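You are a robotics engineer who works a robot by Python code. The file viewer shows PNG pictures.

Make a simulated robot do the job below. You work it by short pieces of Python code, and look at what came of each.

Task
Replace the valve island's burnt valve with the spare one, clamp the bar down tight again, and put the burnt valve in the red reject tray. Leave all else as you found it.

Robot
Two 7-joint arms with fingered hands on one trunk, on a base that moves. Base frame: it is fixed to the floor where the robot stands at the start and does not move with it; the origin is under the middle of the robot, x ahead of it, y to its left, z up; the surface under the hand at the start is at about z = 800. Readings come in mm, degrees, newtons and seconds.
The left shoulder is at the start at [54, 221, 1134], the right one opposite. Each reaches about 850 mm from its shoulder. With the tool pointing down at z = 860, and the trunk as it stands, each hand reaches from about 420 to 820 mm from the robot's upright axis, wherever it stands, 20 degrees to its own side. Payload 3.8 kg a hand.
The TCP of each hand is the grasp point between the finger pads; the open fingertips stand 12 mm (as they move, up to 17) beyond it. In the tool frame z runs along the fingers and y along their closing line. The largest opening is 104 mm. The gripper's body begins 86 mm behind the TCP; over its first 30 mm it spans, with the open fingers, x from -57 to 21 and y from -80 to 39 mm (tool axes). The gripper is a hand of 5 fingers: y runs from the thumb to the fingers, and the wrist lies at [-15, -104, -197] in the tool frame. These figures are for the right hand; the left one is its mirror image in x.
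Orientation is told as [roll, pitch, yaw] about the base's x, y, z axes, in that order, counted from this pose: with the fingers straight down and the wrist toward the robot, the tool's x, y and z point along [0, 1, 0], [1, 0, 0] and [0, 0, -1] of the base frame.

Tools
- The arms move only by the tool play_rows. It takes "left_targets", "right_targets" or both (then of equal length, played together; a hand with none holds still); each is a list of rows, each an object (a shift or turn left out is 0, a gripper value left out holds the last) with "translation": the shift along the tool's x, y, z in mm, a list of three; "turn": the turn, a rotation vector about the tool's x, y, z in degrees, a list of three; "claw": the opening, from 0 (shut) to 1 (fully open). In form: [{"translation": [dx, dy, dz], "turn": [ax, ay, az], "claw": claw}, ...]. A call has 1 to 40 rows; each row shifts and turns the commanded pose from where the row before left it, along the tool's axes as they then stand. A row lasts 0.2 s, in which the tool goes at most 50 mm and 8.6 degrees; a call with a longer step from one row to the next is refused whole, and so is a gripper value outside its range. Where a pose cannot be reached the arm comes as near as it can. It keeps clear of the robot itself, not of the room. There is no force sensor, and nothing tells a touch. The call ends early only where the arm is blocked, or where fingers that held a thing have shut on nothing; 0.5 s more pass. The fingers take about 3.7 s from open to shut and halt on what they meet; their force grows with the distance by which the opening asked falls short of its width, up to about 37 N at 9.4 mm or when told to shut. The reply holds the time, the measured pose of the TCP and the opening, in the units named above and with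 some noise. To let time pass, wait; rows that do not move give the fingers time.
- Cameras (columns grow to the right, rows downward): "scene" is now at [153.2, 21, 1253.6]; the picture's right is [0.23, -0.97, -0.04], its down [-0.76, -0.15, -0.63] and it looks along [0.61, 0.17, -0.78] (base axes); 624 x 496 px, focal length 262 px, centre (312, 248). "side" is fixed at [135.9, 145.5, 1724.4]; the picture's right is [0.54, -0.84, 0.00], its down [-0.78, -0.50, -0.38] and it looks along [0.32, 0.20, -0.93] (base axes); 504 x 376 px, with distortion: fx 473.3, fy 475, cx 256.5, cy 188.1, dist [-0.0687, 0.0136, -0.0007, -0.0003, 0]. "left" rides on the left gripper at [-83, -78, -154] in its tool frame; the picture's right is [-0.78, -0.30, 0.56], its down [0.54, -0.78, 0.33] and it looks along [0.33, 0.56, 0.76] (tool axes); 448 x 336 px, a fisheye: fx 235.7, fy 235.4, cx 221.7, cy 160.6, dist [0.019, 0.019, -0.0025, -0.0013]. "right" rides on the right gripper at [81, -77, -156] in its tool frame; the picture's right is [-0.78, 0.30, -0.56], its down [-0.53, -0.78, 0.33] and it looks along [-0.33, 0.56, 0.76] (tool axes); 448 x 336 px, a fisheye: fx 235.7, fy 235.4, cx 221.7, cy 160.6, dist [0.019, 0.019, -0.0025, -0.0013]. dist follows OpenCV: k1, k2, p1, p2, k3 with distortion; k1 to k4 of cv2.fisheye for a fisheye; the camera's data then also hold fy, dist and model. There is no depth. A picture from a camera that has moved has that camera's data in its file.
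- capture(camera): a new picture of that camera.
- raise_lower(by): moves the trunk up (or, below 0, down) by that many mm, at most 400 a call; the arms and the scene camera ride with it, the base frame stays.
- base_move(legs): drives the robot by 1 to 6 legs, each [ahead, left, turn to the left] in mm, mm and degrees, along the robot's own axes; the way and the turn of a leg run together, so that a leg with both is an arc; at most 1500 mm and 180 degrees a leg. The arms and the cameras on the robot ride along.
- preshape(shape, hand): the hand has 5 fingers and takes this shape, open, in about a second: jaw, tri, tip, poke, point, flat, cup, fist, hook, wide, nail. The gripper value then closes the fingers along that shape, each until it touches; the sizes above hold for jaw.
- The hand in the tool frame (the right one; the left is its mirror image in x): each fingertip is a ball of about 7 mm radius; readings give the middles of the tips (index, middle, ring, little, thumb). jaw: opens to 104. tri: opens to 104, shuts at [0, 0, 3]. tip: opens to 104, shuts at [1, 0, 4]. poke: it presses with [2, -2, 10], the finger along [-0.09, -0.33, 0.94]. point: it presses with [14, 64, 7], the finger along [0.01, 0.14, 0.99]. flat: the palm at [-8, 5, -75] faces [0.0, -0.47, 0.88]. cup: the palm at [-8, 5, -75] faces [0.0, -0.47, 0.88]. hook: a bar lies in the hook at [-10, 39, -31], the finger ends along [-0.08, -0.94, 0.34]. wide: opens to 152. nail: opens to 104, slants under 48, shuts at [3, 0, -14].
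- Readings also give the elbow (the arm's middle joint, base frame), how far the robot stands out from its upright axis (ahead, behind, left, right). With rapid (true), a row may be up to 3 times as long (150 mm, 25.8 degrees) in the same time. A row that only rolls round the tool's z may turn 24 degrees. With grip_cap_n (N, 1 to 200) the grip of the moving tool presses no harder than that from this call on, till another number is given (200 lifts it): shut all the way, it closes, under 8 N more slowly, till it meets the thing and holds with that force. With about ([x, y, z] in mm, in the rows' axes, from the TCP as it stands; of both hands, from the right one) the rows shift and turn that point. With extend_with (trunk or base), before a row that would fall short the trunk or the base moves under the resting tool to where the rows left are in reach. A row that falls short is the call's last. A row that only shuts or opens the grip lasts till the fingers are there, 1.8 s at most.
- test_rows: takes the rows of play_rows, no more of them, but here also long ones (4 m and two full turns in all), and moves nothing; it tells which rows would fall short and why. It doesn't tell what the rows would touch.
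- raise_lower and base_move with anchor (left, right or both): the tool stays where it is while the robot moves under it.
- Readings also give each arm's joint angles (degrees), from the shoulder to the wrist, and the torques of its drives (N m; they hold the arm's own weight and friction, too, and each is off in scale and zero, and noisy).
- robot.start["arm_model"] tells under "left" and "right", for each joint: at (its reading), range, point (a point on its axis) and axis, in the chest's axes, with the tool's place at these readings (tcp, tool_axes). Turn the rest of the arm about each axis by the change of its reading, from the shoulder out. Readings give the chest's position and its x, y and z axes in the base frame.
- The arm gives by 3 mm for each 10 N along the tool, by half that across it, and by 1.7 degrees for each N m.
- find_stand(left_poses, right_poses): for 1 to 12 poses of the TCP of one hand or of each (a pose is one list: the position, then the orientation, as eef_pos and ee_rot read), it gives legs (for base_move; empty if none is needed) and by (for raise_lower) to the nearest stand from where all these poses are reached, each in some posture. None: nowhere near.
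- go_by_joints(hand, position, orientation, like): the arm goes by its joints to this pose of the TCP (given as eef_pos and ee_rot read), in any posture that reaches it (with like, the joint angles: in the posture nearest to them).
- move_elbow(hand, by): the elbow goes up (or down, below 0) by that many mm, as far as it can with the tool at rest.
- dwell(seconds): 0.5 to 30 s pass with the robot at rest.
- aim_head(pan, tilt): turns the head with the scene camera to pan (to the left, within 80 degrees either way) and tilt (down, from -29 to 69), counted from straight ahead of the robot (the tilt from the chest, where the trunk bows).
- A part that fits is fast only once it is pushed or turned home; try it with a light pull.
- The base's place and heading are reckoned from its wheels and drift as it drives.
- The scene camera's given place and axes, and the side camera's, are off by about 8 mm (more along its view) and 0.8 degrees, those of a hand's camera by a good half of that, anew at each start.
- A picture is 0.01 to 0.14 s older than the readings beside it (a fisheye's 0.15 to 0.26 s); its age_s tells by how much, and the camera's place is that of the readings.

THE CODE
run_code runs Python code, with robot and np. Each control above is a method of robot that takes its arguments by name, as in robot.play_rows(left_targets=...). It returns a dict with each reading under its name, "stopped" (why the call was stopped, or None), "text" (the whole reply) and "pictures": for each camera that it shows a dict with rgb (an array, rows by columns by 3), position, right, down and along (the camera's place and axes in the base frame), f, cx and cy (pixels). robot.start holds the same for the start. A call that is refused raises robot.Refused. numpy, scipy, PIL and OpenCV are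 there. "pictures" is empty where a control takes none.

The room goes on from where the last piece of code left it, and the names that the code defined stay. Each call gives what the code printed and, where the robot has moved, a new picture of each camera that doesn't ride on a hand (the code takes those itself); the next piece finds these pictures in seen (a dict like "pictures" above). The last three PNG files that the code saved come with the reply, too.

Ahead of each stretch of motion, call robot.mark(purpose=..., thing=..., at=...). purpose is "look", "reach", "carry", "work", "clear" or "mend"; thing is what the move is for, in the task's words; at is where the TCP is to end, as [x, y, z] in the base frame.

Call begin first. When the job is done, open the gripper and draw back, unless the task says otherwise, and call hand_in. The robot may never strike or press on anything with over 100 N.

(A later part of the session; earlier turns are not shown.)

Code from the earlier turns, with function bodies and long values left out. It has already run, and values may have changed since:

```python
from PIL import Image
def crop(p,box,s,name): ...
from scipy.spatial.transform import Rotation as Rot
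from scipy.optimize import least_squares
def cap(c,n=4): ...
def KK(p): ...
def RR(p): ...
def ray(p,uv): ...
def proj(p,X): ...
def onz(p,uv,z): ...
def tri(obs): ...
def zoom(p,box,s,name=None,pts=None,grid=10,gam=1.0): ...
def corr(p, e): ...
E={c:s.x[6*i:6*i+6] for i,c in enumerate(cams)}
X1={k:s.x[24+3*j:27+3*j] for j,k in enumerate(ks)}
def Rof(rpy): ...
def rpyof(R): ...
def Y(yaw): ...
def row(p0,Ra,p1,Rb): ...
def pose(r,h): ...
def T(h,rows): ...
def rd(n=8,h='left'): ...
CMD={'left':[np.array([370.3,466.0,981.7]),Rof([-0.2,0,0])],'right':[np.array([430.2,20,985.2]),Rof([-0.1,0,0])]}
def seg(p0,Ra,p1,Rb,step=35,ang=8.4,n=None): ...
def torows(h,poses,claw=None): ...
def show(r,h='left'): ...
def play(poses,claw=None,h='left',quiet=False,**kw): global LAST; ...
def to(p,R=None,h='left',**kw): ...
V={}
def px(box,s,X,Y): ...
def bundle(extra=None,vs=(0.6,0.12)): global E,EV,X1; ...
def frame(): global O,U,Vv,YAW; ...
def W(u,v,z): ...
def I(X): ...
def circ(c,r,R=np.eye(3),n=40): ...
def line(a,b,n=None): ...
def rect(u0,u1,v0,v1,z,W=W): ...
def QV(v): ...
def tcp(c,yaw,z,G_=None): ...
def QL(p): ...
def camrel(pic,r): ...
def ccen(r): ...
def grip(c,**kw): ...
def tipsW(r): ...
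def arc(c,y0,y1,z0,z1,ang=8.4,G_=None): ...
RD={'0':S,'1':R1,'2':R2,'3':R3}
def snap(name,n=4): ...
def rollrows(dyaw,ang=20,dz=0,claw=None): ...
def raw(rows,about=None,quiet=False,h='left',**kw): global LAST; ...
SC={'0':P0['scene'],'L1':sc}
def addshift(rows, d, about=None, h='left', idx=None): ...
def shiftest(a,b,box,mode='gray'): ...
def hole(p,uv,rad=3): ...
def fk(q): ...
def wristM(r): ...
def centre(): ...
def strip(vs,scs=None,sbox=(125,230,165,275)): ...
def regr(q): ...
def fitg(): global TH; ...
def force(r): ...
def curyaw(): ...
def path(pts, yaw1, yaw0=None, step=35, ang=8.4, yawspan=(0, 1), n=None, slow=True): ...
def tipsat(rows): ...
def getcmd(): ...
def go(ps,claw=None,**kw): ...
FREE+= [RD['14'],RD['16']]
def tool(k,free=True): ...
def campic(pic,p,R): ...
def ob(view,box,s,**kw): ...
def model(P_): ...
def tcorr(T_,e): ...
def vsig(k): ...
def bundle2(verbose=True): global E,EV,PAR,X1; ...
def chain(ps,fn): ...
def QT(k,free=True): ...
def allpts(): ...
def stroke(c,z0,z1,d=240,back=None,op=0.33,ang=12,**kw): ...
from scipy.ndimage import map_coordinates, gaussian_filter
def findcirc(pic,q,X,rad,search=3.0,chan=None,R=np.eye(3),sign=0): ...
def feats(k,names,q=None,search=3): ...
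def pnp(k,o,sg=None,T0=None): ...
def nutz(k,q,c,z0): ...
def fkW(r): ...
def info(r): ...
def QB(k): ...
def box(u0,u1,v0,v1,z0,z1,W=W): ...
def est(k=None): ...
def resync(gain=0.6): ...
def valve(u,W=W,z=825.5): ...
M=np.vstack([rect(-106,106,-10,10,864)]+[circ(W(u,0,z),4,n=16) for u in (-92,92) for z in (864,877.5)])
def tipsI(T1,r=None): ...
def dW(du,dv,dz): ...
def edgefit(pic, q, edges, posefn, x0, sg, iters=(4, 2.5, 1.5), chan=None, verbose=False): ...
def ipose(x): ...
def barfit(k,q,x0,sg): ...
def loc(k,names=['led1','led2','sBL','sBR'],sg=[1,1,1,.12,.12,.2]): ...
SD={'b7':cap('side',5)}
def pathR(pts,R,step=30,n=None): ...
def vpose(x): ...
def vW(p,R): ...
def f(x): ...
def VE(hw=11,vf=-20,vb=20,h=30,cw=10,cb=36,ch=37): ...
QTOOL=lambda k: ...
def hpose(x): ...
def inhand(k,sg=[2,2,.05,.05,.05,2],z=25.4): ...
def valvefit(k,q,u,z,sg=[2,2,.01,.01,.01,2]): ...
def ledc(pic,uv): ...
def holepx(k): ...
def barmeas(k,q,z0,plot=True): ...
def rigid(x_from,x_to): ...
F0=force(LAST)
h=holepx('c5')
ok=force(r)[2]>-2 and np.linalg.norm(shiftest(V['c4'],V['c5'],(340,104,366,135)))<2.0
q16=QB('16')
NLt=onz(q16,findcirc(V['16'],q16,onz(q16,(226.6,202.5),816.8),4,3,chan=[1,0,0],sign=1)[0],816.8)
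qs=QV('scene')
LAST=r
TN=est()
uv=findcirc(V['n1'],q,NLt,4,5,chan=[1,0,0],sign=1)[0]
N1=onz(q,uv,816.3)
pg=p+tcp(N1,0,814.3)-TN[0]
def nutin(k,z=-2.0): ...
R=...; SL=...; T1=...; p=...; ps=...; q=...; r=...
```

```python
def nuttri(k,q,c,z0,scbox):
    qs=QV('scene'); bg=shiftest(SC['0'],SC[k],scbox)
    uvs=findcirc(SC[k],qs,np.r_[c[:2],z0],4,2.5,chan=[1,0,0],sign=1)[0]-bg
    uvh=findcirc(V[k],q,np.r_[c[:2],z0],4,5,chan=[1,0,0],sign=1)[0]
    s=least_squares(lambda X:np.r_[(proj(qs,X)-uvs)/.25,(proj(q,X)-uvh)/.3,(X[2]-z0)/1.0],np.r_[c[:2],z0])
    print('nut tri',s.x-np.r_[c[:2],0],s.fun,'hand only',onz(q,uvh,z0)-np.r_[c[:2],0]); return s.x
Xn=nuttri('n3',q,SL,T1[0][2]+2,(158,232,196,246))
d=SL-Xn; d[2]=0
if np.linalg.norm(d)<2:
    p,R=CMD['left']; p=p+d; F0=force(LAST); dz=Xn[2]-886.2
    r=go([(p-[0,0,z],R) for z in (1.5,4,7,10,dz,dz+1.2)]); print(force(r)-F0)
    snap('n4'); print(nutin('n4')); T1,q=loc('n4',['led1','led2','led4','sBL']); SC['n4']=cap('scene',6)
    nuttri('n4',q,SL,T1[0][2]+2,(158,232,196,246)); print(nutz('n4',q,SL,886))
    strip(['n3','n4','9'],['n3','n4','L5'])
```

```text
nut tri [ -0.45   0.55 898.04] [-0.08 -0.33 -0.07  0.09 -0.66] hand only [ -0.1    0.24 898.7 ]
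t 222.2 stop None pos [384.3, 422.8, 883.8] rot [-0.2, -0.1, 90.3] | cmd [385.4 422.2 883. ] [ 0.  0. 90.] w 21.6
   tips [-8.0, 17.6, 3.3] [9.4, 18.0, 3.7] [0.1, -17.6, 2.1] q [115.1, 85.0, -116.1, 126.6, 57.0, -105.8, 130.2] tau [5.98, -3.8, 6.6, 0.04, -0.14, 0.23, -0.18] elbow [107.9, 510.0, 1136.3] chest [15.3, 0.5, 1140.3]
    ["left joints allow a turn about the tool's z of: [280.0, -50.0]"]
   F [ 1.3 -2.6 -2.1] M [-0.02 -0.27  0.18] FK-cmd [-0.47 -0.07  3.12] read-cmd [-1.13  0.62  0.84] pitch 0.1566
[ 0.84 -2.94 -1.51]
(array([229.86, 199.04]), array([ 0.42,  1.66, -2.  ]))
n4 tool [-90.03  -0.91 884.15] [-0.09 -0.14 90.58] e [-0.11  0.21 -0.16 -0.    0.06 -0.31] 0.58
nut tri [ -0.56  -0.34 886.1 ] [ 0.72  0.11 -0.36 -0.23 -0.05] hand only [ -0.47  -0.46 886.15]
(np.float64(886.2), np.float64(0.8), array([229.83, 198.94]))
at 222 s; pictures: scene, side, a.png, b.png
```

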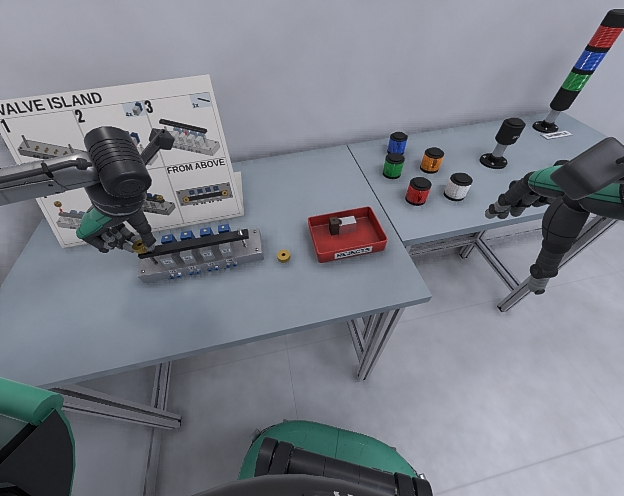

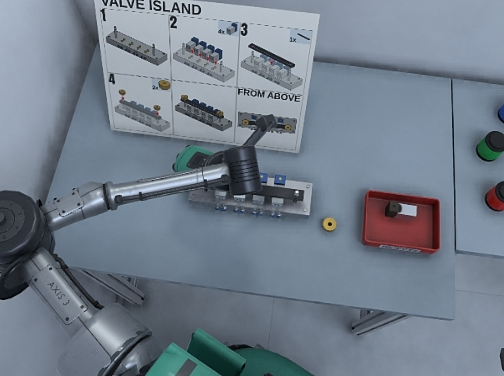

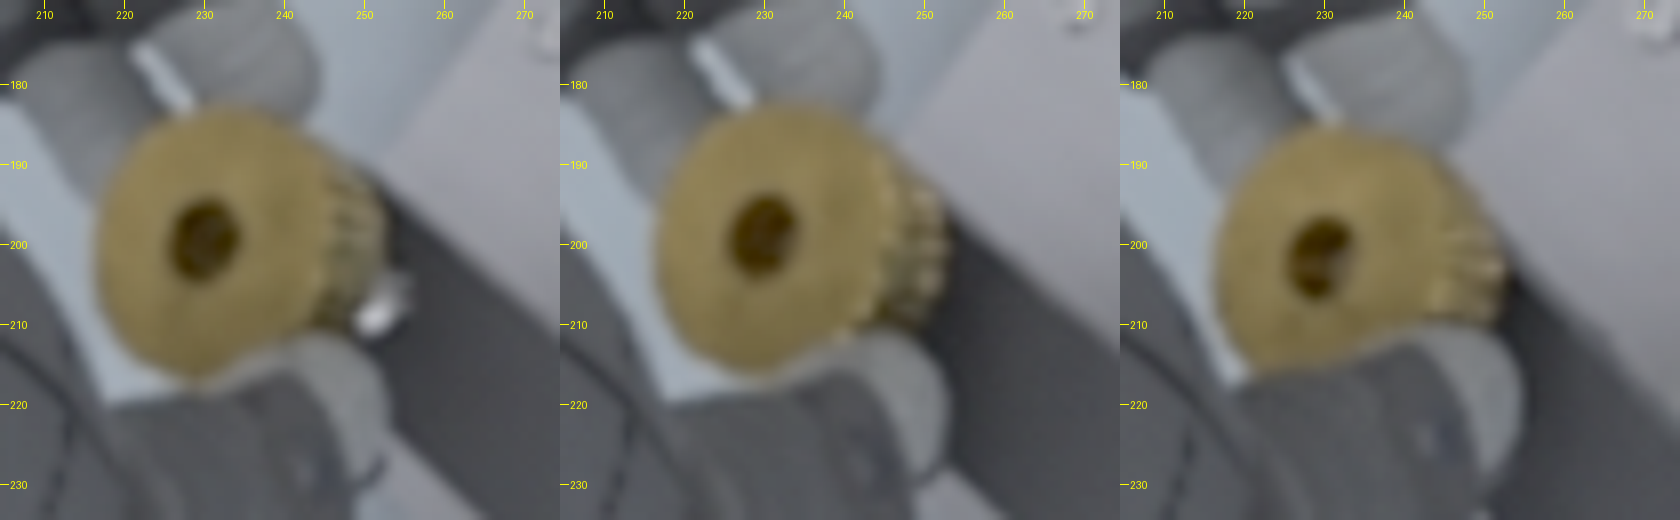

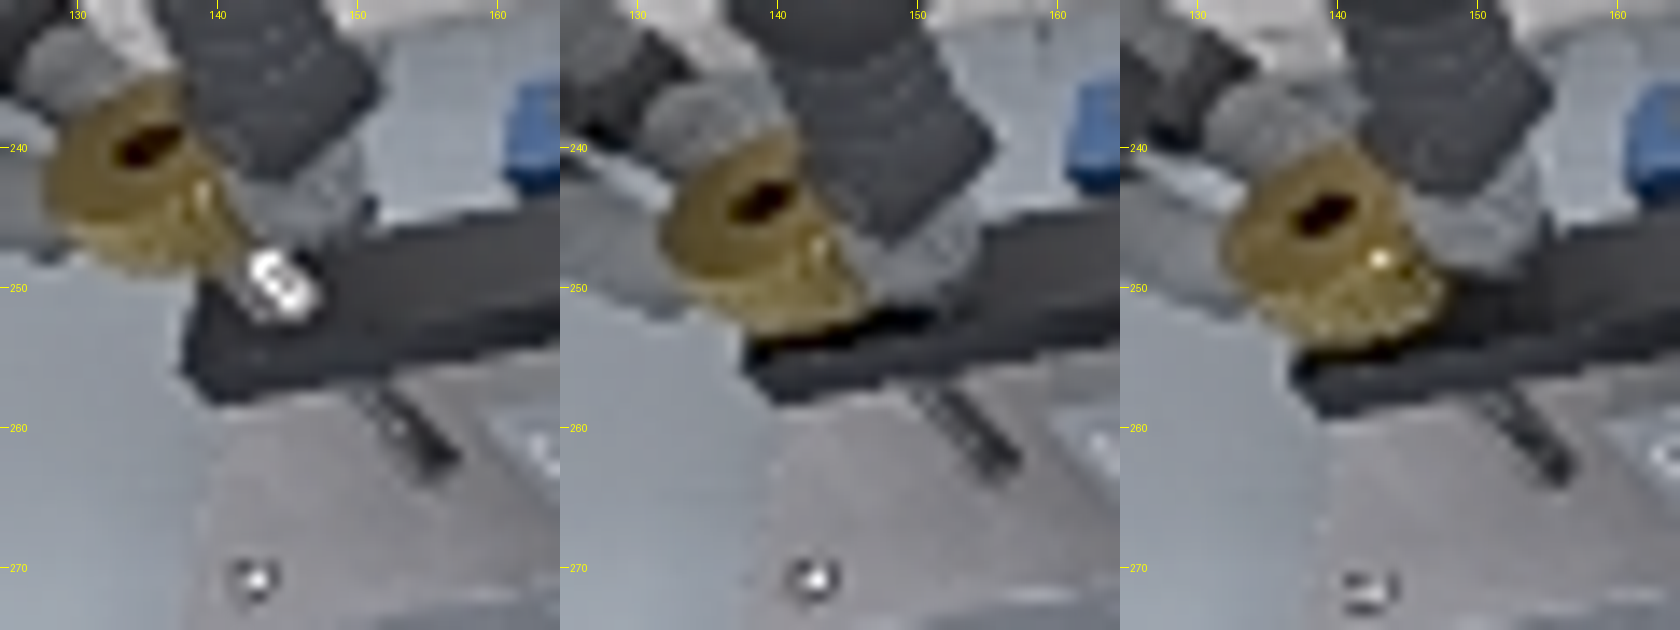

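```python
G=np.array([0.3,1.1,0])
robot.mark(purpose='work',thing='left clamp nut',at=tcp(SL,-170,879).round().tolist())
rows=addshift(rollrows(-16,8)+rollrows(-244,12.5,dz=-1.1),[-0.2,0.8,-0.6],idx=[0,1]); print(T('left',rows))
r=raw(rows,about=G,grip_cap_n=15); info(r)
snap('t1'); print(est()[0],nutin('t1'),nutz('t1',corr(campic(V['t1'],*est()),E['left']),SL,885))
q=QT('t1',False); zoom(q,(170,120,370,300),5,'b.png',pts=proj(q,np.vstack([allpts(),tipsW(r)])),gam=0.7)
strip(['n4','t1','8'])
```

```text
every row is in reach
t 227.0 stop None pos [385.5, 423.9, 881.4] rot [0.2, 0.1, -169.9] | cmd [386.  424.6 881.3] [   0.    0. -170.] w 21.3
   tips [-9.4, 17.8, 3.8] [8.1, 17.6, 3.0] [-1.3, -18.1, 3.2] q [116.5, 70.1, -121.1, 88.3, 112.9, -109.0, -153.5] tau [7.45, -3.78, 5.84, -0.49, 0.76, 0.27, -0.38] elbow [177.9, 486.0, 1159.3] chest [15.1, 0.3, 1140.1]
    ["left joints allow a turn about the tool's z of: [20.0, -310.0]"]
   F [ 0.4 -3.2 -6.7] M [-0.05  0.67 -0.28] FK-cmd [ 0.28 -0.19  1.11] read-cmd [-0.46 -0.67  0.14] pitch 0.1541
[385.99 424.03 881.99] (array([229.86, 199.04]), array([ 0.42,  1.66, -2.  ])) (np.float64(885.3), np.float64(0.29), array([229.92, 199.06]))
at 227 s; pictures: scene, side, b.png, a.png
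```

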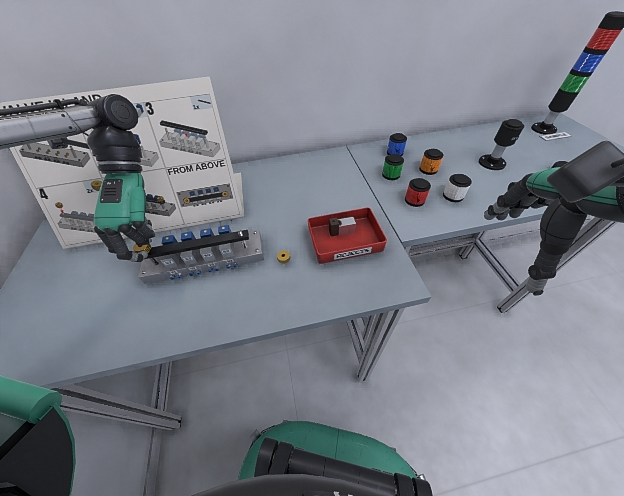

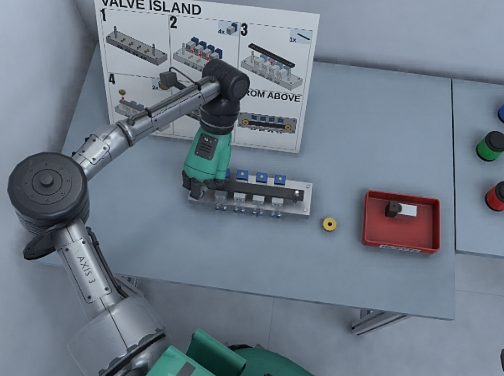

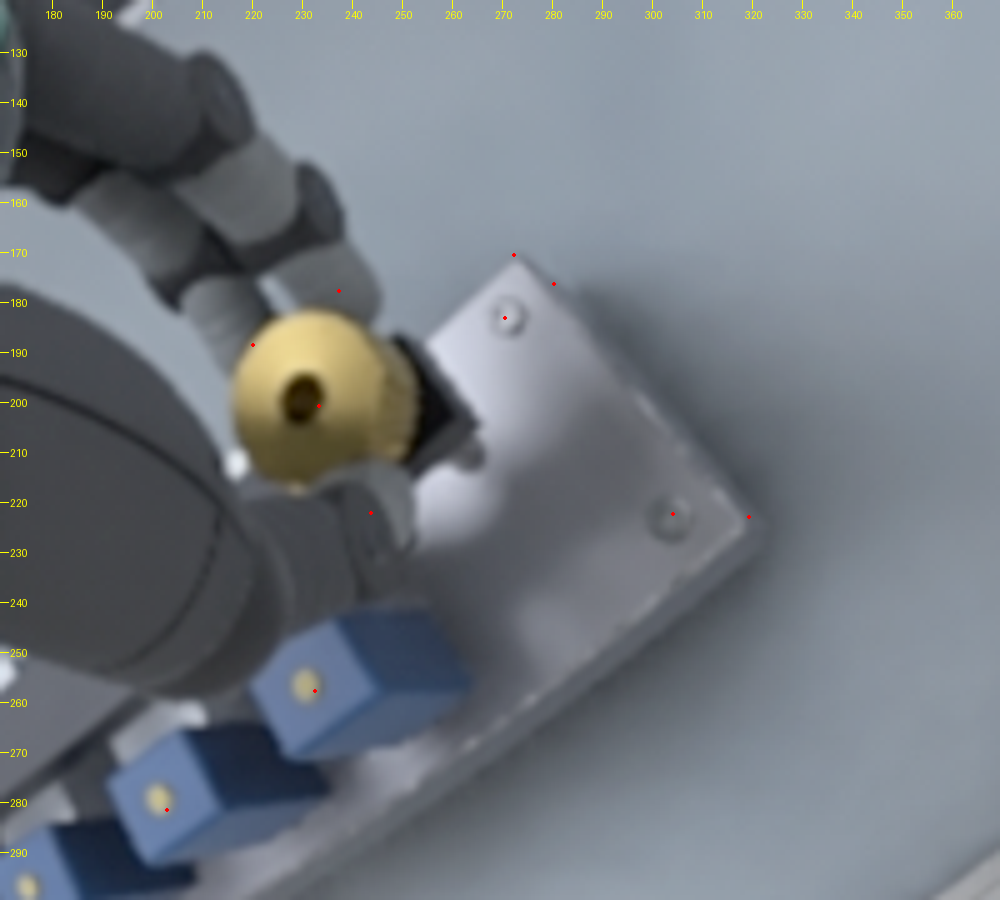

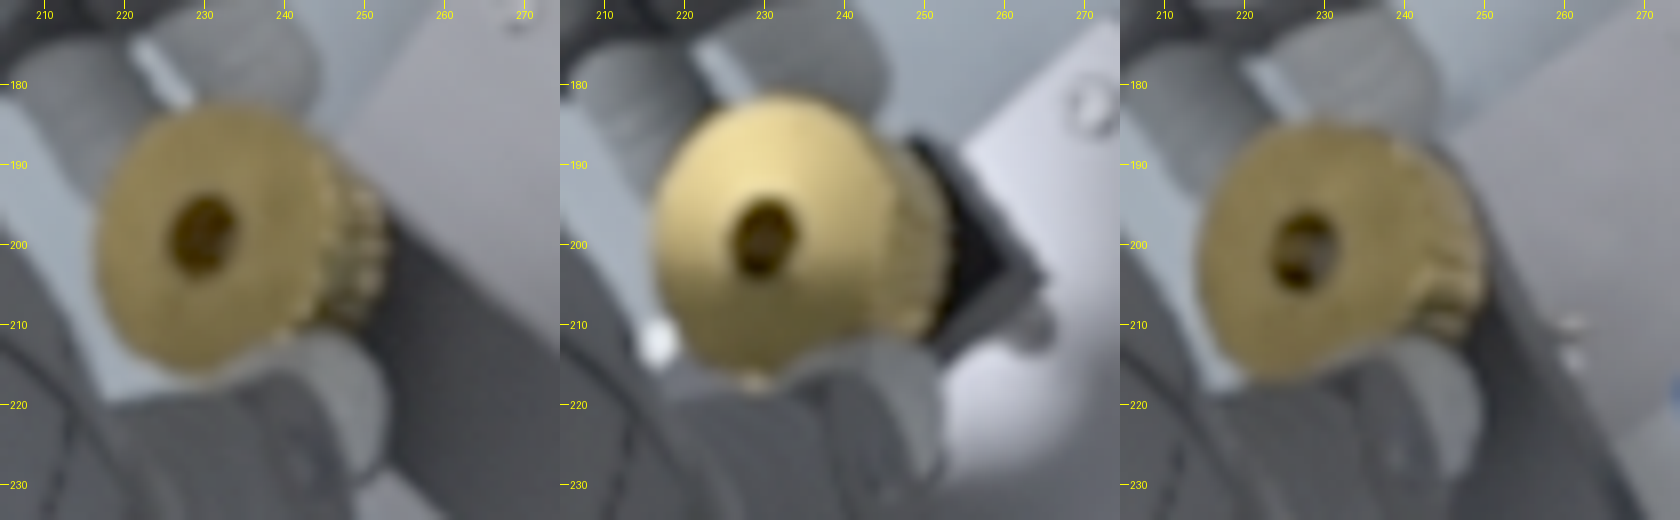

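```python
def nutmeas(k,c,z0,names):
    T1,q,e,m=pnp(k,feats(k,names,search=4),[1,1,1,.12,.12,2]); 
    T1,q,e,m=pnp(k,feats(k,names,q=q,search=1.5),[1,1,1,.12,.12,2])
    nz=nutz(k,q,c,z0); print(k,'tool z',T1[0][2].round(2),'fit',round(m,2),'nut top',nz); return nz[0],T1,q
LN=['led1','led2','sBL','sFL']
nutmeas('t1',SL,885,LN)
def fsync(gain=0.6):
    d=est()[0]+force(LAST)*[0.2,0.2,0.35]-CMD['left'][0]; print('fsync',d); CMD['left'][0]=CMD['left'][0]+d*np.array([0.4,0.4,gain])
fsync()
r=stroke(SL,883.0,881.3,d=-270,ang=13.5,grip_cap_n=15)
snap('t2'); z,T1,q=nutmeas('t2',SL,884,LN); strip(['t1','t2','8'])
```

```text
t1 tool z 882.03 fit 0.31 nut top (np.float64(885.45), np.float64(0.09), array([229.95, 199.04]))
fsync [ 0.11 -1.17 -1.6 ]
t 236.6 stop None pos [384.8, 424.9, 881.1] rot [0.3, 0.2, -169.6] | cmd [385.8 424.7 881.3] [   0.    0. -170.] w 20.6
   tips [-8.3, 16.5, 4.2] [8.4, 18.0, 2.5] [0.5, -17.7, 3.3] q [116.4, 70.4, -120.8, 88.5, 112.8, -109.0, -153.1] tau [9.53, -4.68, 7.72, -0.37, 1.2, 0.32, -0.42] elbow [175.0, 489.3, 1157.0] chest [16.2, 0.7, 1140.9]
    ["left joints allow a turn about the tool's z of: [20.0, -310.0]"]
   F [ 2.4 -5.  -2. ] M [-0.22  1.04 -0.51] FK-cmd [0.72 0.38 1.78] read-cmd [-1.03  0.15 -0.2 ] pitch 0.155
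t2 tool z 880.07 fit 2.67 nut top (np.float64(884.85), np.float64(1.81), array([229.12, 200.14]))
at 237 s; pictures: scene, side, a.png
```

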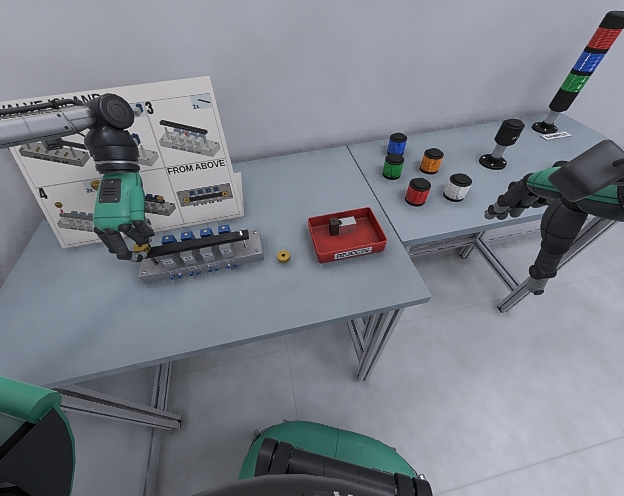

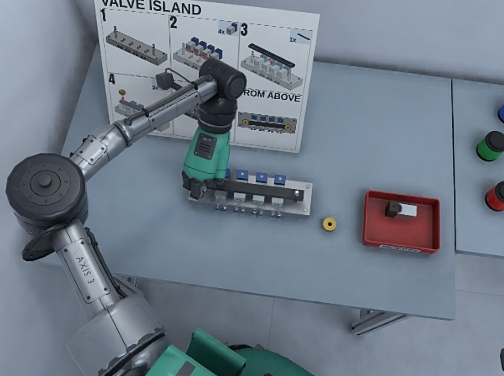

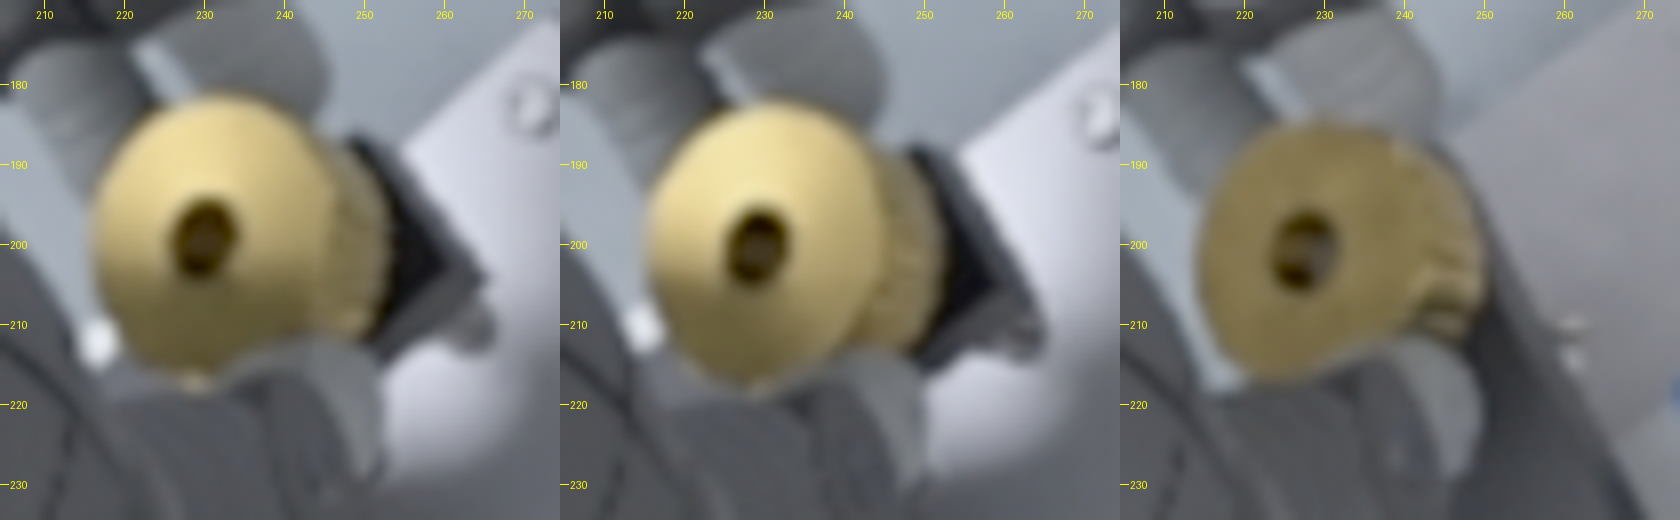

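```python
def nutmeas(k,c,z0,names):
    leds=[n for n in names if n[:3]=='led']
    T1,q,e,m=pnp(k,feats(k,leds,search=7),[1,1,1,.12,.12,3])
    T1,q,e,m=pnp(k,feats(k,names,q=q,search=2.5),[1,1,1,.12,.12,3])
    nz=nutz(k,q,c,z0); print(k,'tool z',T1[0][2].round(2),'fit',round(m,2),e,'nut top',nz); return nz[0],T1,q
ims=[]
for k in ['t1','t2']:
    z,T1,q=nutmeas(k,SL,885,LN)
    ims.append(np.array(zoom(q,(195,165,320,290),7,pts=proj(q,np.vstack([allpts(),circ(np.r_[SL[:2],z],13,n=24),rect(-105.3,-70,-9.5,10.5,864)])),gam=0.55)))
Image.fromarray(np.hstack(ims)).save('a.png')
SC['t2']=cap('scene',6)
Image.fromarray(np.hstack([np.array(zoom(SC[k],(125,230,165,275),11,gam=0.7)) for k in ['0','L4','n4','t2']])).save('b.png')
```

```text
t1 tool z 882.12 fit 0.3 [-0.07 -0.39 -0.32 -0.    0.02 -1.87] nut top (np.float64(885.45), np.float64(0.09), array([229.97, 199.05]))
t2 tool z 881.85 fit 0.36 [-0.87  0.12 -0.24 -0.01  0.   -6.65] nut top (np.float64(884.6), np.float64(0.01), array([229.1, 200.1]))
at 237 s; pictures: a.png, b.png
```

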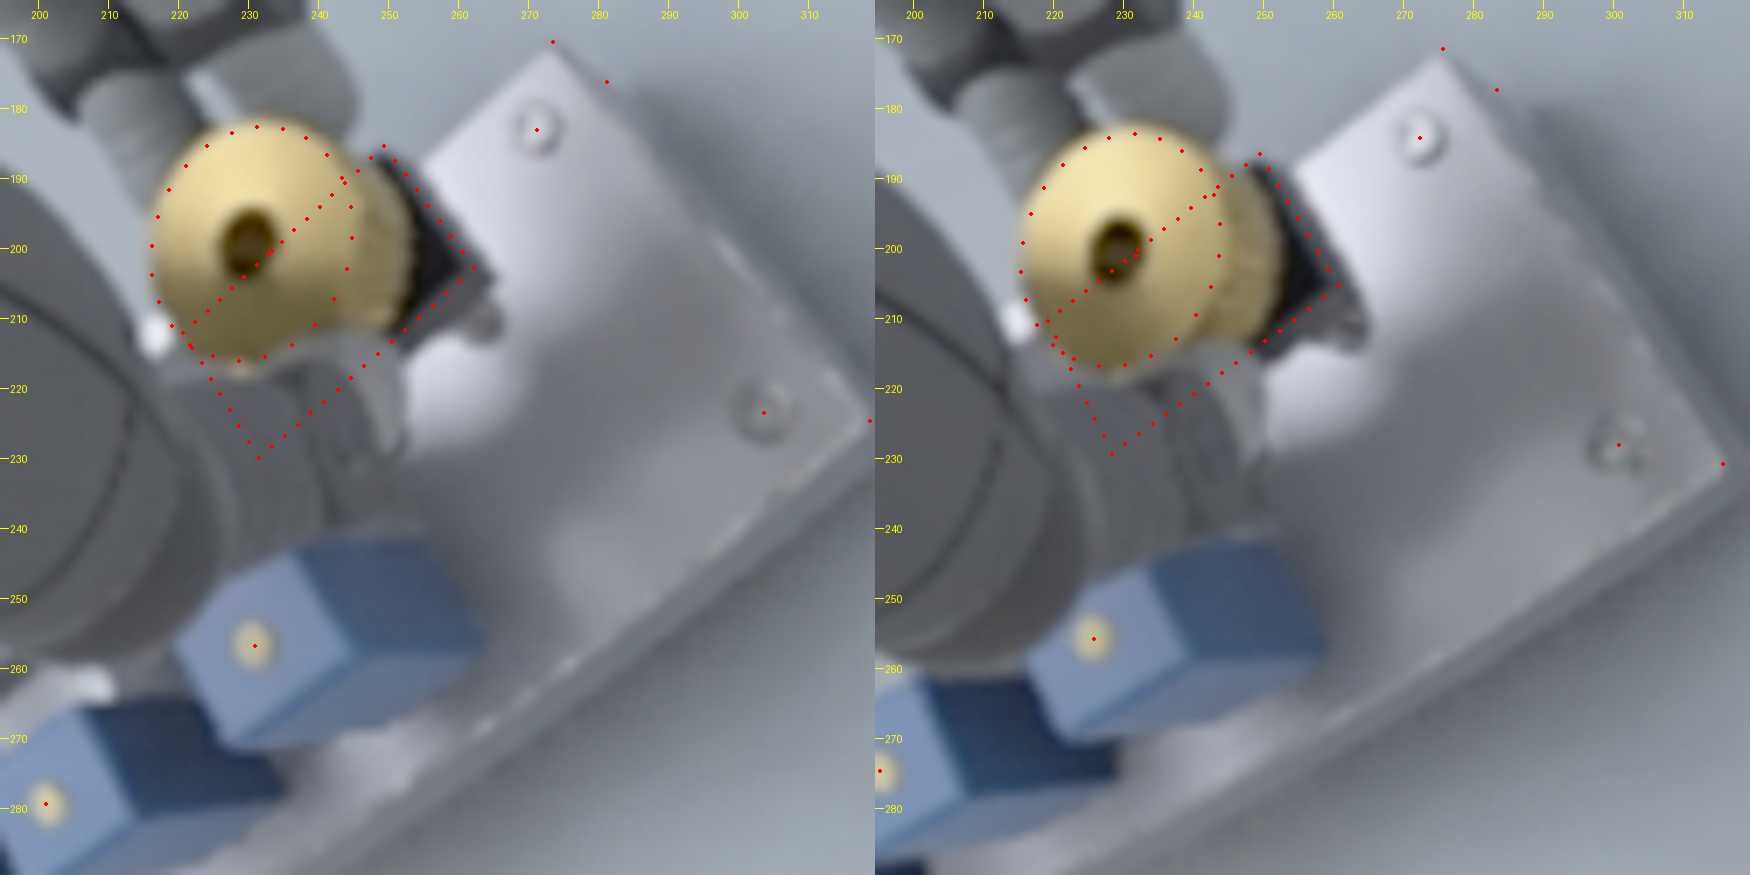

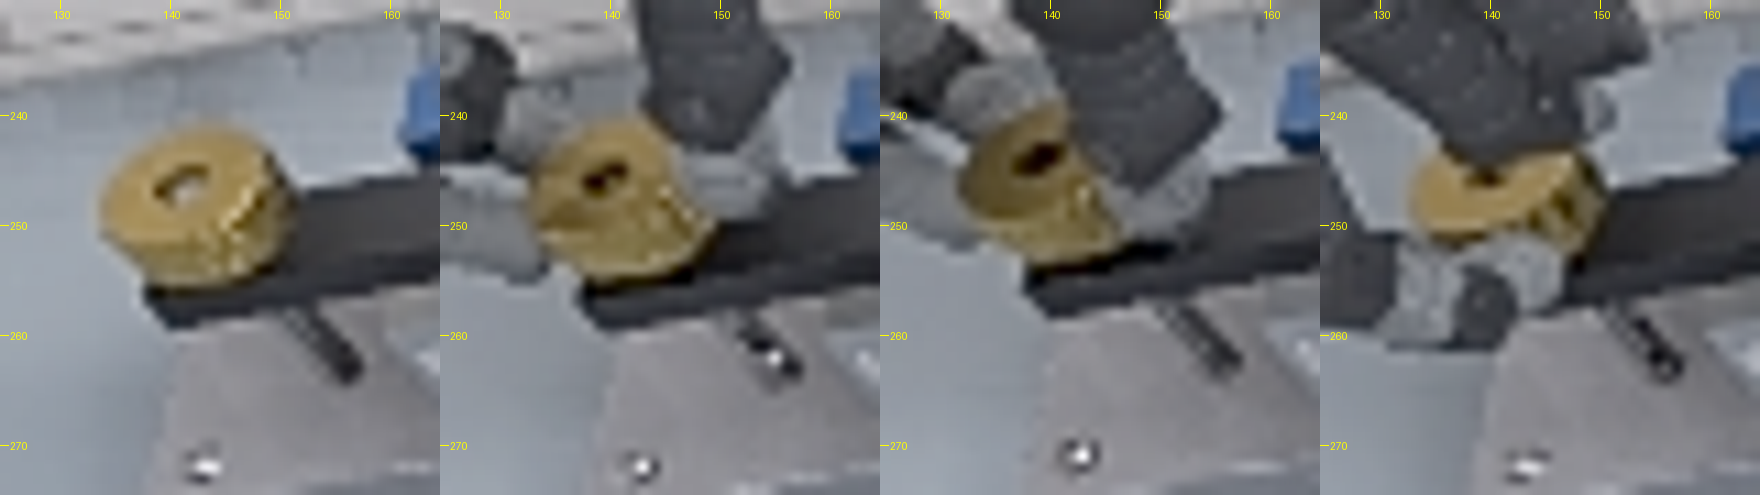

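```python
CL=SL+[-0.3,0.5,0]
for k in ['t3','t4']:
    fsync()
    r=stroke(CL,z-1.8,z-3.1,d=-270,ang=13.5,grip_cap_n=15)
    snap(k); z,T1,q=nutmeas(k,SL,z-1.1,LN)
    if np.linalg.norm(force(r))>12 or abs(T1[0][2]-(z-2))>2: break
strip(['t2','t3',k])
```

```text
fsync [ 0.91 -1.07  0.11]
t 246.3 stop None pos [384.0, 424.3, 880.9] rot [0.1, 0.0, -169.8] | cmd [385.5 425.2 881.5] [   0.    0. -170.] w 18.8
   tips [-8.1, 16.0, 5.2] [10.2, 16.2, 4.0] [-0.9, -19.4, 3.2] q [115.5, 70.5, -119.8, 88.6, 112.4, -109.4, -153.2] tau [9.49, -2.98, 7.13, -2.66, -0.45, -0.56, -0.1] elbow [174.6, 487.8, 1156.2] chest [14.4, -1.3, 1140.4]
    ["left joints allow a turn about the tool's z of: [20.0, -310.0]"]
   F [ 1.7  3.4 -0.2] M [-0.26 -0.64  0.36] FK-cmd [-1.95 -2.06  0.44] read-cmd [-1.53 -0.95 -0.6 ] pitch 0.1559
t3 tool z 881.08 fit 0.49 [-0.72 -0.69 -0.07  0.01  0.01 -1.94] nut top (np.float64(883.2), np.float64(0.29), array([230.21, 200.53]))
fsync [-0.79 -0.87 -0.26]
t 255.9 stop None pos [385.0, 424.5, 879.2] rot [0.0, 0.1, -169.9] | cmd [385.5 425.2 880.1] [   0.    0. -170.] w 21.5
   tips [-8.7, 16.7, 2.8] [8.7, 17.1, 3.3] [-1.2, -17.8, 3.2] q [115.6, 70.5, -120.1, 88.6, 112.2, -109.0, -153.4] tau [9.27, -2.1, 6.61, -2.4, -0.34, -0.87, -0.11] elbow [174.6, 487.8, 1156.2] chest [14.2, -1.1, 1140.0]
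    ["left joints allow a turn about the tool's z of: [20.0, -310.0]"]
   F [-0.1  3.3 -0.3] M [-0.59 -0.66  0.38] FK-cmd [-1.34 -1.07  0.2 ] read-cmd [-0.53 -0.75 -0.9 ] pitch 0.1557
t4 tool z 879.38 fit 0.28 [-0.07 -0.64  0.1  -0.01  0.01 -7.09] nut top (np.float64(885.05), np.float64(0.37), array([227.92, 198.8 ]))
at 256 s; pictures: scene, side, a.png
```

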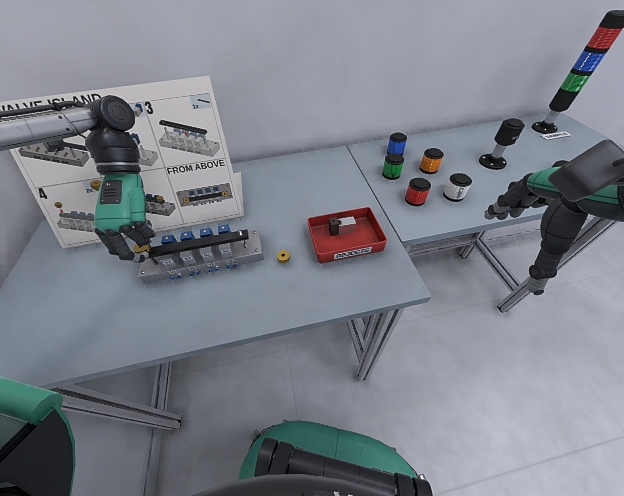

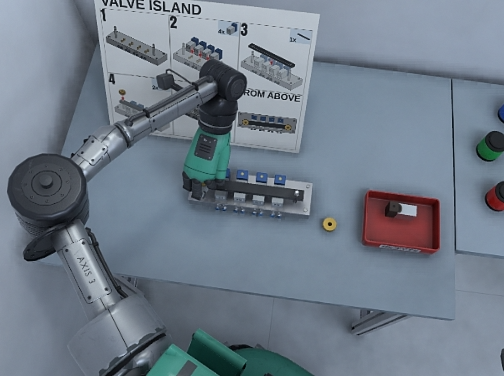

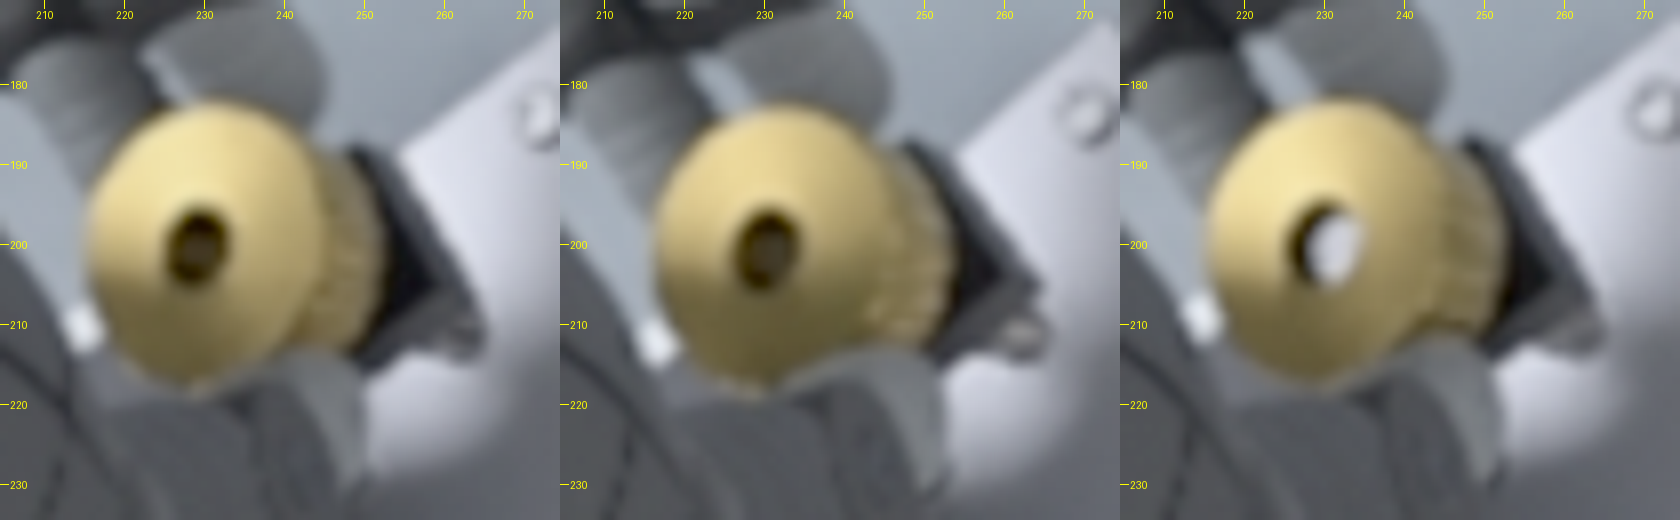

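```python
def nutz(k,q,c,z0):
    # height of the nut's top from its far rim and its bore, on the stud's axis
    x=V[k]['rgb'].astype(float); y=gaussian_filter((x[...,0]-x[...,2])/(x.sum(2)+30),0.5); gy,gx=np.gradient(y)
    a0=np.arctan2(*(c[:2]-q['position'][:2])[::-1]); a=a0+np.radians(np.linspace(-70,70,41)); zs=np.arange(z0-5,z0+5,.05); sc=[]
    for z in zs:
        C=np.r_[c[:2],z]; e=proj(q,C+13.0*np.c_[np.cos(a),np.sin(a),0*a]); n=e-proj(q,C); n/=np.linalg.norm(n,axis=1)[:,None]
        g=-(map_coordinates(gx,e.T[::-1],order=3)*n[:,0]+map_coordinates(gy,e.T[::-1],order=3)*n[:,1]); sc.append(g.mean())
    return (round(float(zs[np.argmax(sc)]),2),)
print('tight at the start:'); nutmeas('2',SL,881,['sBL','sFL','led1'][:2]+[]) if False else None
for k in ['2','3']: print(k,nutz(k,QB(k),SL,881))
print('17',nutz('17',QB('17'),X1['nutR'],881))
for k in ['t1','t2','t3','t4']: z,T1,q=nutmeas(k,SL,884,LN)
```

```text
tight at the start:
2 (880.5,)
3 (881.25,)
17 (879.4,)
t1 tool z 882.12 fit 0.3 [-0.07 -0.39 -0.32 -0.    0.02 -1.87] nut top (885.1,)
t2 tool z 881.85 fit 0.36 [-0.87  0.12 -0.24 -0.01  0.   -6.65] nut top (884.0,)
t3 tool z 881.08 fit 0.49 [-0.72 -0.69 -0.07  0.01  0.01 -1.94] nut top (882.6,)
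t4 tool z 879.38 fit 0.28 [-0.07 -0.64  0.1  -0.01  0.01 -7.09] nut top (885.0,)
at 256 s; pictures: none, as the robot has not moved
```

```python
ims=[]
snap('t4b',6)
for k in ['t3','t4b']:
    z,T1,q=nutmeas(k,SL,884,LN)
    ims.append(np.array(zoom(q,(195,165,320,290),7,pts=proj(q,np.vstack([allpts(),circ(np.r_[SL[:2],z],13,n=24),circ(np.r_[SL[:2],877.7],3.3,n=12),rect(-105.3,-70,-9.5,10.5,864)])),gam=0.55)))
Image.fromarray(np.hstack(ims)).save('a.png')
SC['t4']=cap('scene',6); SD['t4']=cap('side',6)
Image.fromarray(np.vstack([np.array(zoom(SC[k],(120,222,270,282),9,gam=0.7)) for k in ['t2','t4']])).save('b.png')
Image.fromarray(np.vstack([np.hstack([np.array(zoom(V[k],(218,188,244,214),10,gam=0.5,grid=0)) for k in ks_]) for ks_ in [['3','4','5','6','7','8'],['9','n4','t1','t2','t3','t4b']]])).save('c.png')
```

```text
t3 tool z 881.08 fit 0.49 [-0.72 -0.69 -0.07  0.01  0.01 -1.94] nut top (882.6,)
t4b tool z 879.5 fit 0.18 [-0.09 -0.61 -0.02 -0.    0.01 -7.18] nut top (885.1,)
at 256 s; pictures: a.png, b.png, c.png
```

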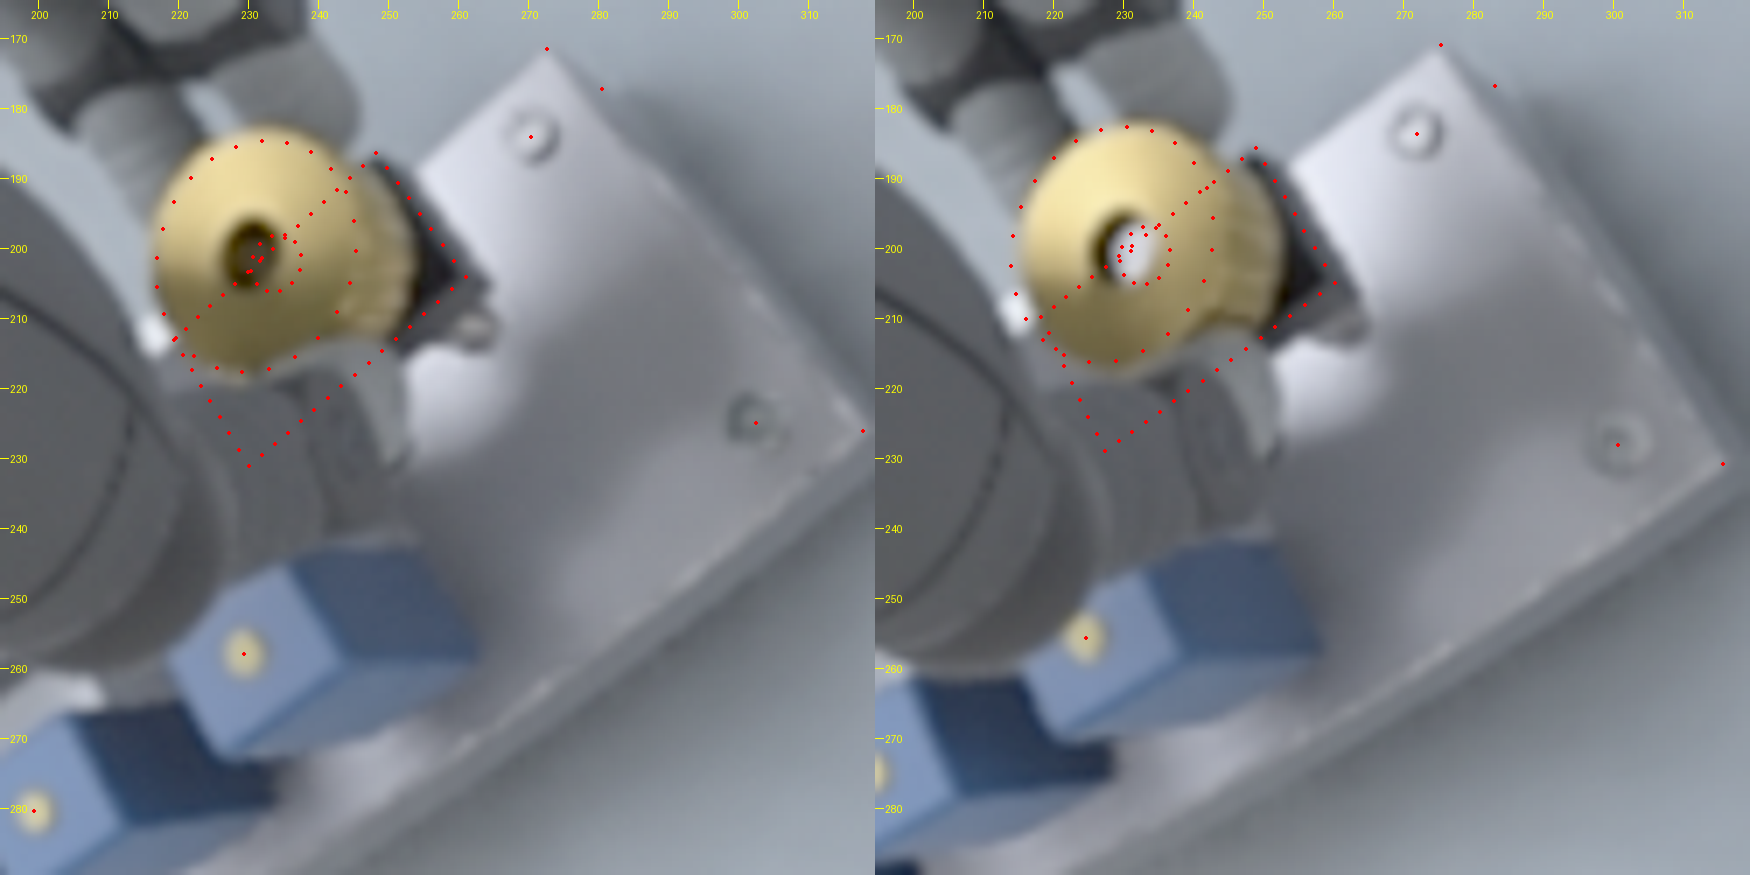

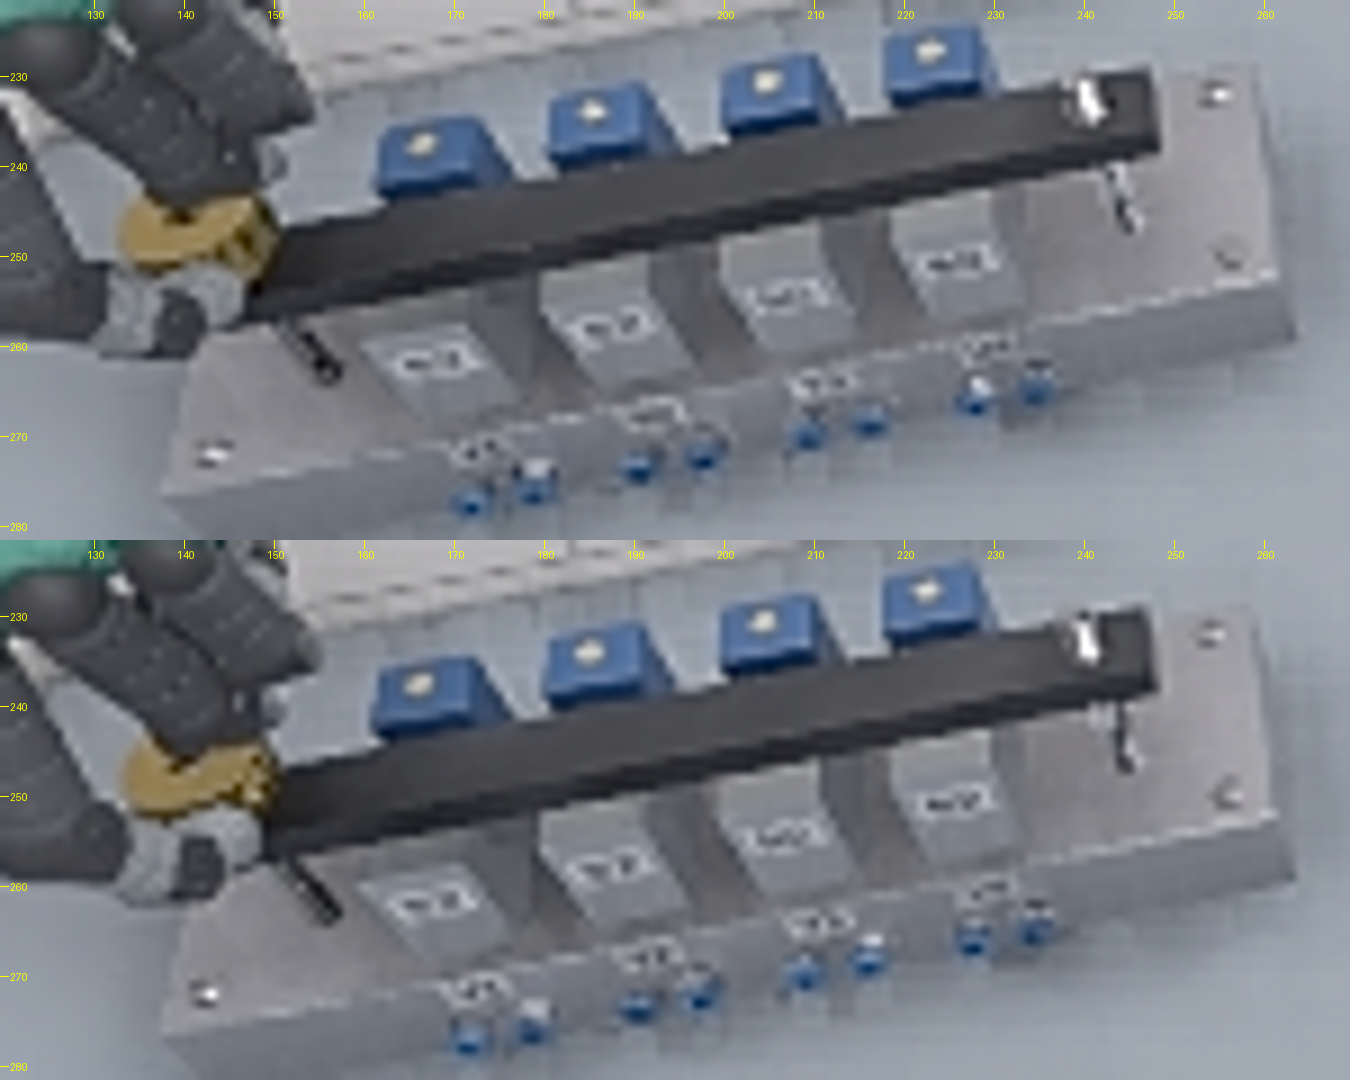

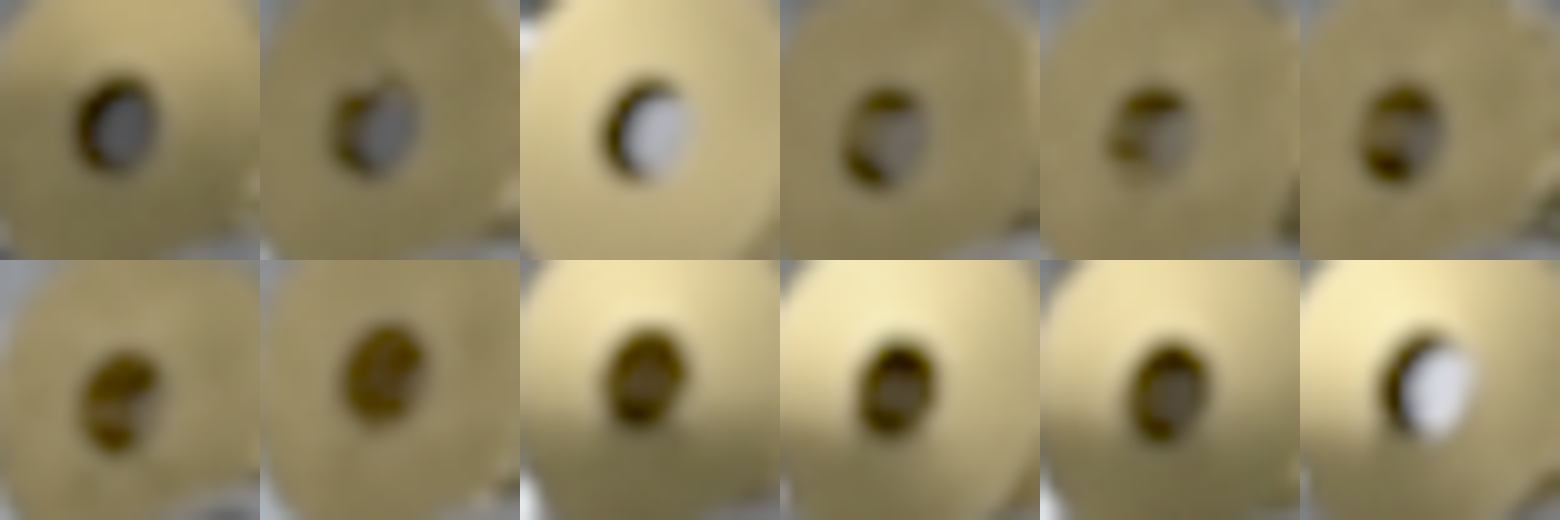

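```python
import inspect
snap('u0'); SC['u0']=cap('scene',4)
from PIL import Image
Image.fromarray(V['u0']['rgb'].astype(np.uint8)).resize((896,672)).save('u0.png')
Image.fromarray(SC['u0']['rgb'].astype(np.uint8)).resize((1248,992)).save('sc_u0.png')
print(LAST['text'])
```

```text
t: 255.9
left_eef_pos: [385.0, 424.5, 879.2]
left_ee_rot: [0.0, 0.1, -169.9]
left_grip_width: 21.5
left_shape: tri
left_fingertips: [[-8.7, 16.7, 2.8], [8.7, 17.1, 3.3], [24.7, -3.8, -66.0], [37.5, -4.9, -70.7], [-1.2, -17.8, 3.2]]
left_joint angles: [115.6, 70.5, -120.1, 88.6, 112.2, -109.0, -153.4]
left_joint torques: [9.27, -2.1, 6.61, -2.4, -0.34, -0.87, -0.11]
left_elbow: [174.6, 487.8, 1156.2]
right_eef_pos: [409.7, -171.3, 984.3]
right_ee_rot: [0.2, 0.0, 9.8]
right_grip_width: 103.8
right_shape: jaw
right_fingertips: [[6.6, 58.1, 3.0], [-10.8, 58.9, 4.1], [-28.3, 58.3, -0.5], [-43.8, 57.1, -19.2], [-0.1, -58.9, 1.9]]
right_joint angles: [86.0, 73.3, -66.0, 142.1, -114.6, 80.2, -121.1]
right_joint torques: [9.37, 1.9, 7.13, -1.18, -0.48, -0.46, -0.12]
right_elbow: [164.7, -490.9, 1119.6]
left joints allow a turn about the tool's z of: [20.0, -310.0]
trunk travel left (down, up): [-213.0, 243.0]
robot x, y, heading: [-0.7, -0.6, -0.1]
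stands out: [547.0, 320.0, 552.0, 560.0]
chest position: [14.2, -1.1, 1140.0]
chest axes: [[0.9878, 0.0002, -0.1557], [0.0, 1.0, 0.0009], [0.1557, -0.0009, 0.9878]]
head pan, tilt: [13.2, 42.4]
at 256 s; pictures: u0.png, sc_u0.png
```

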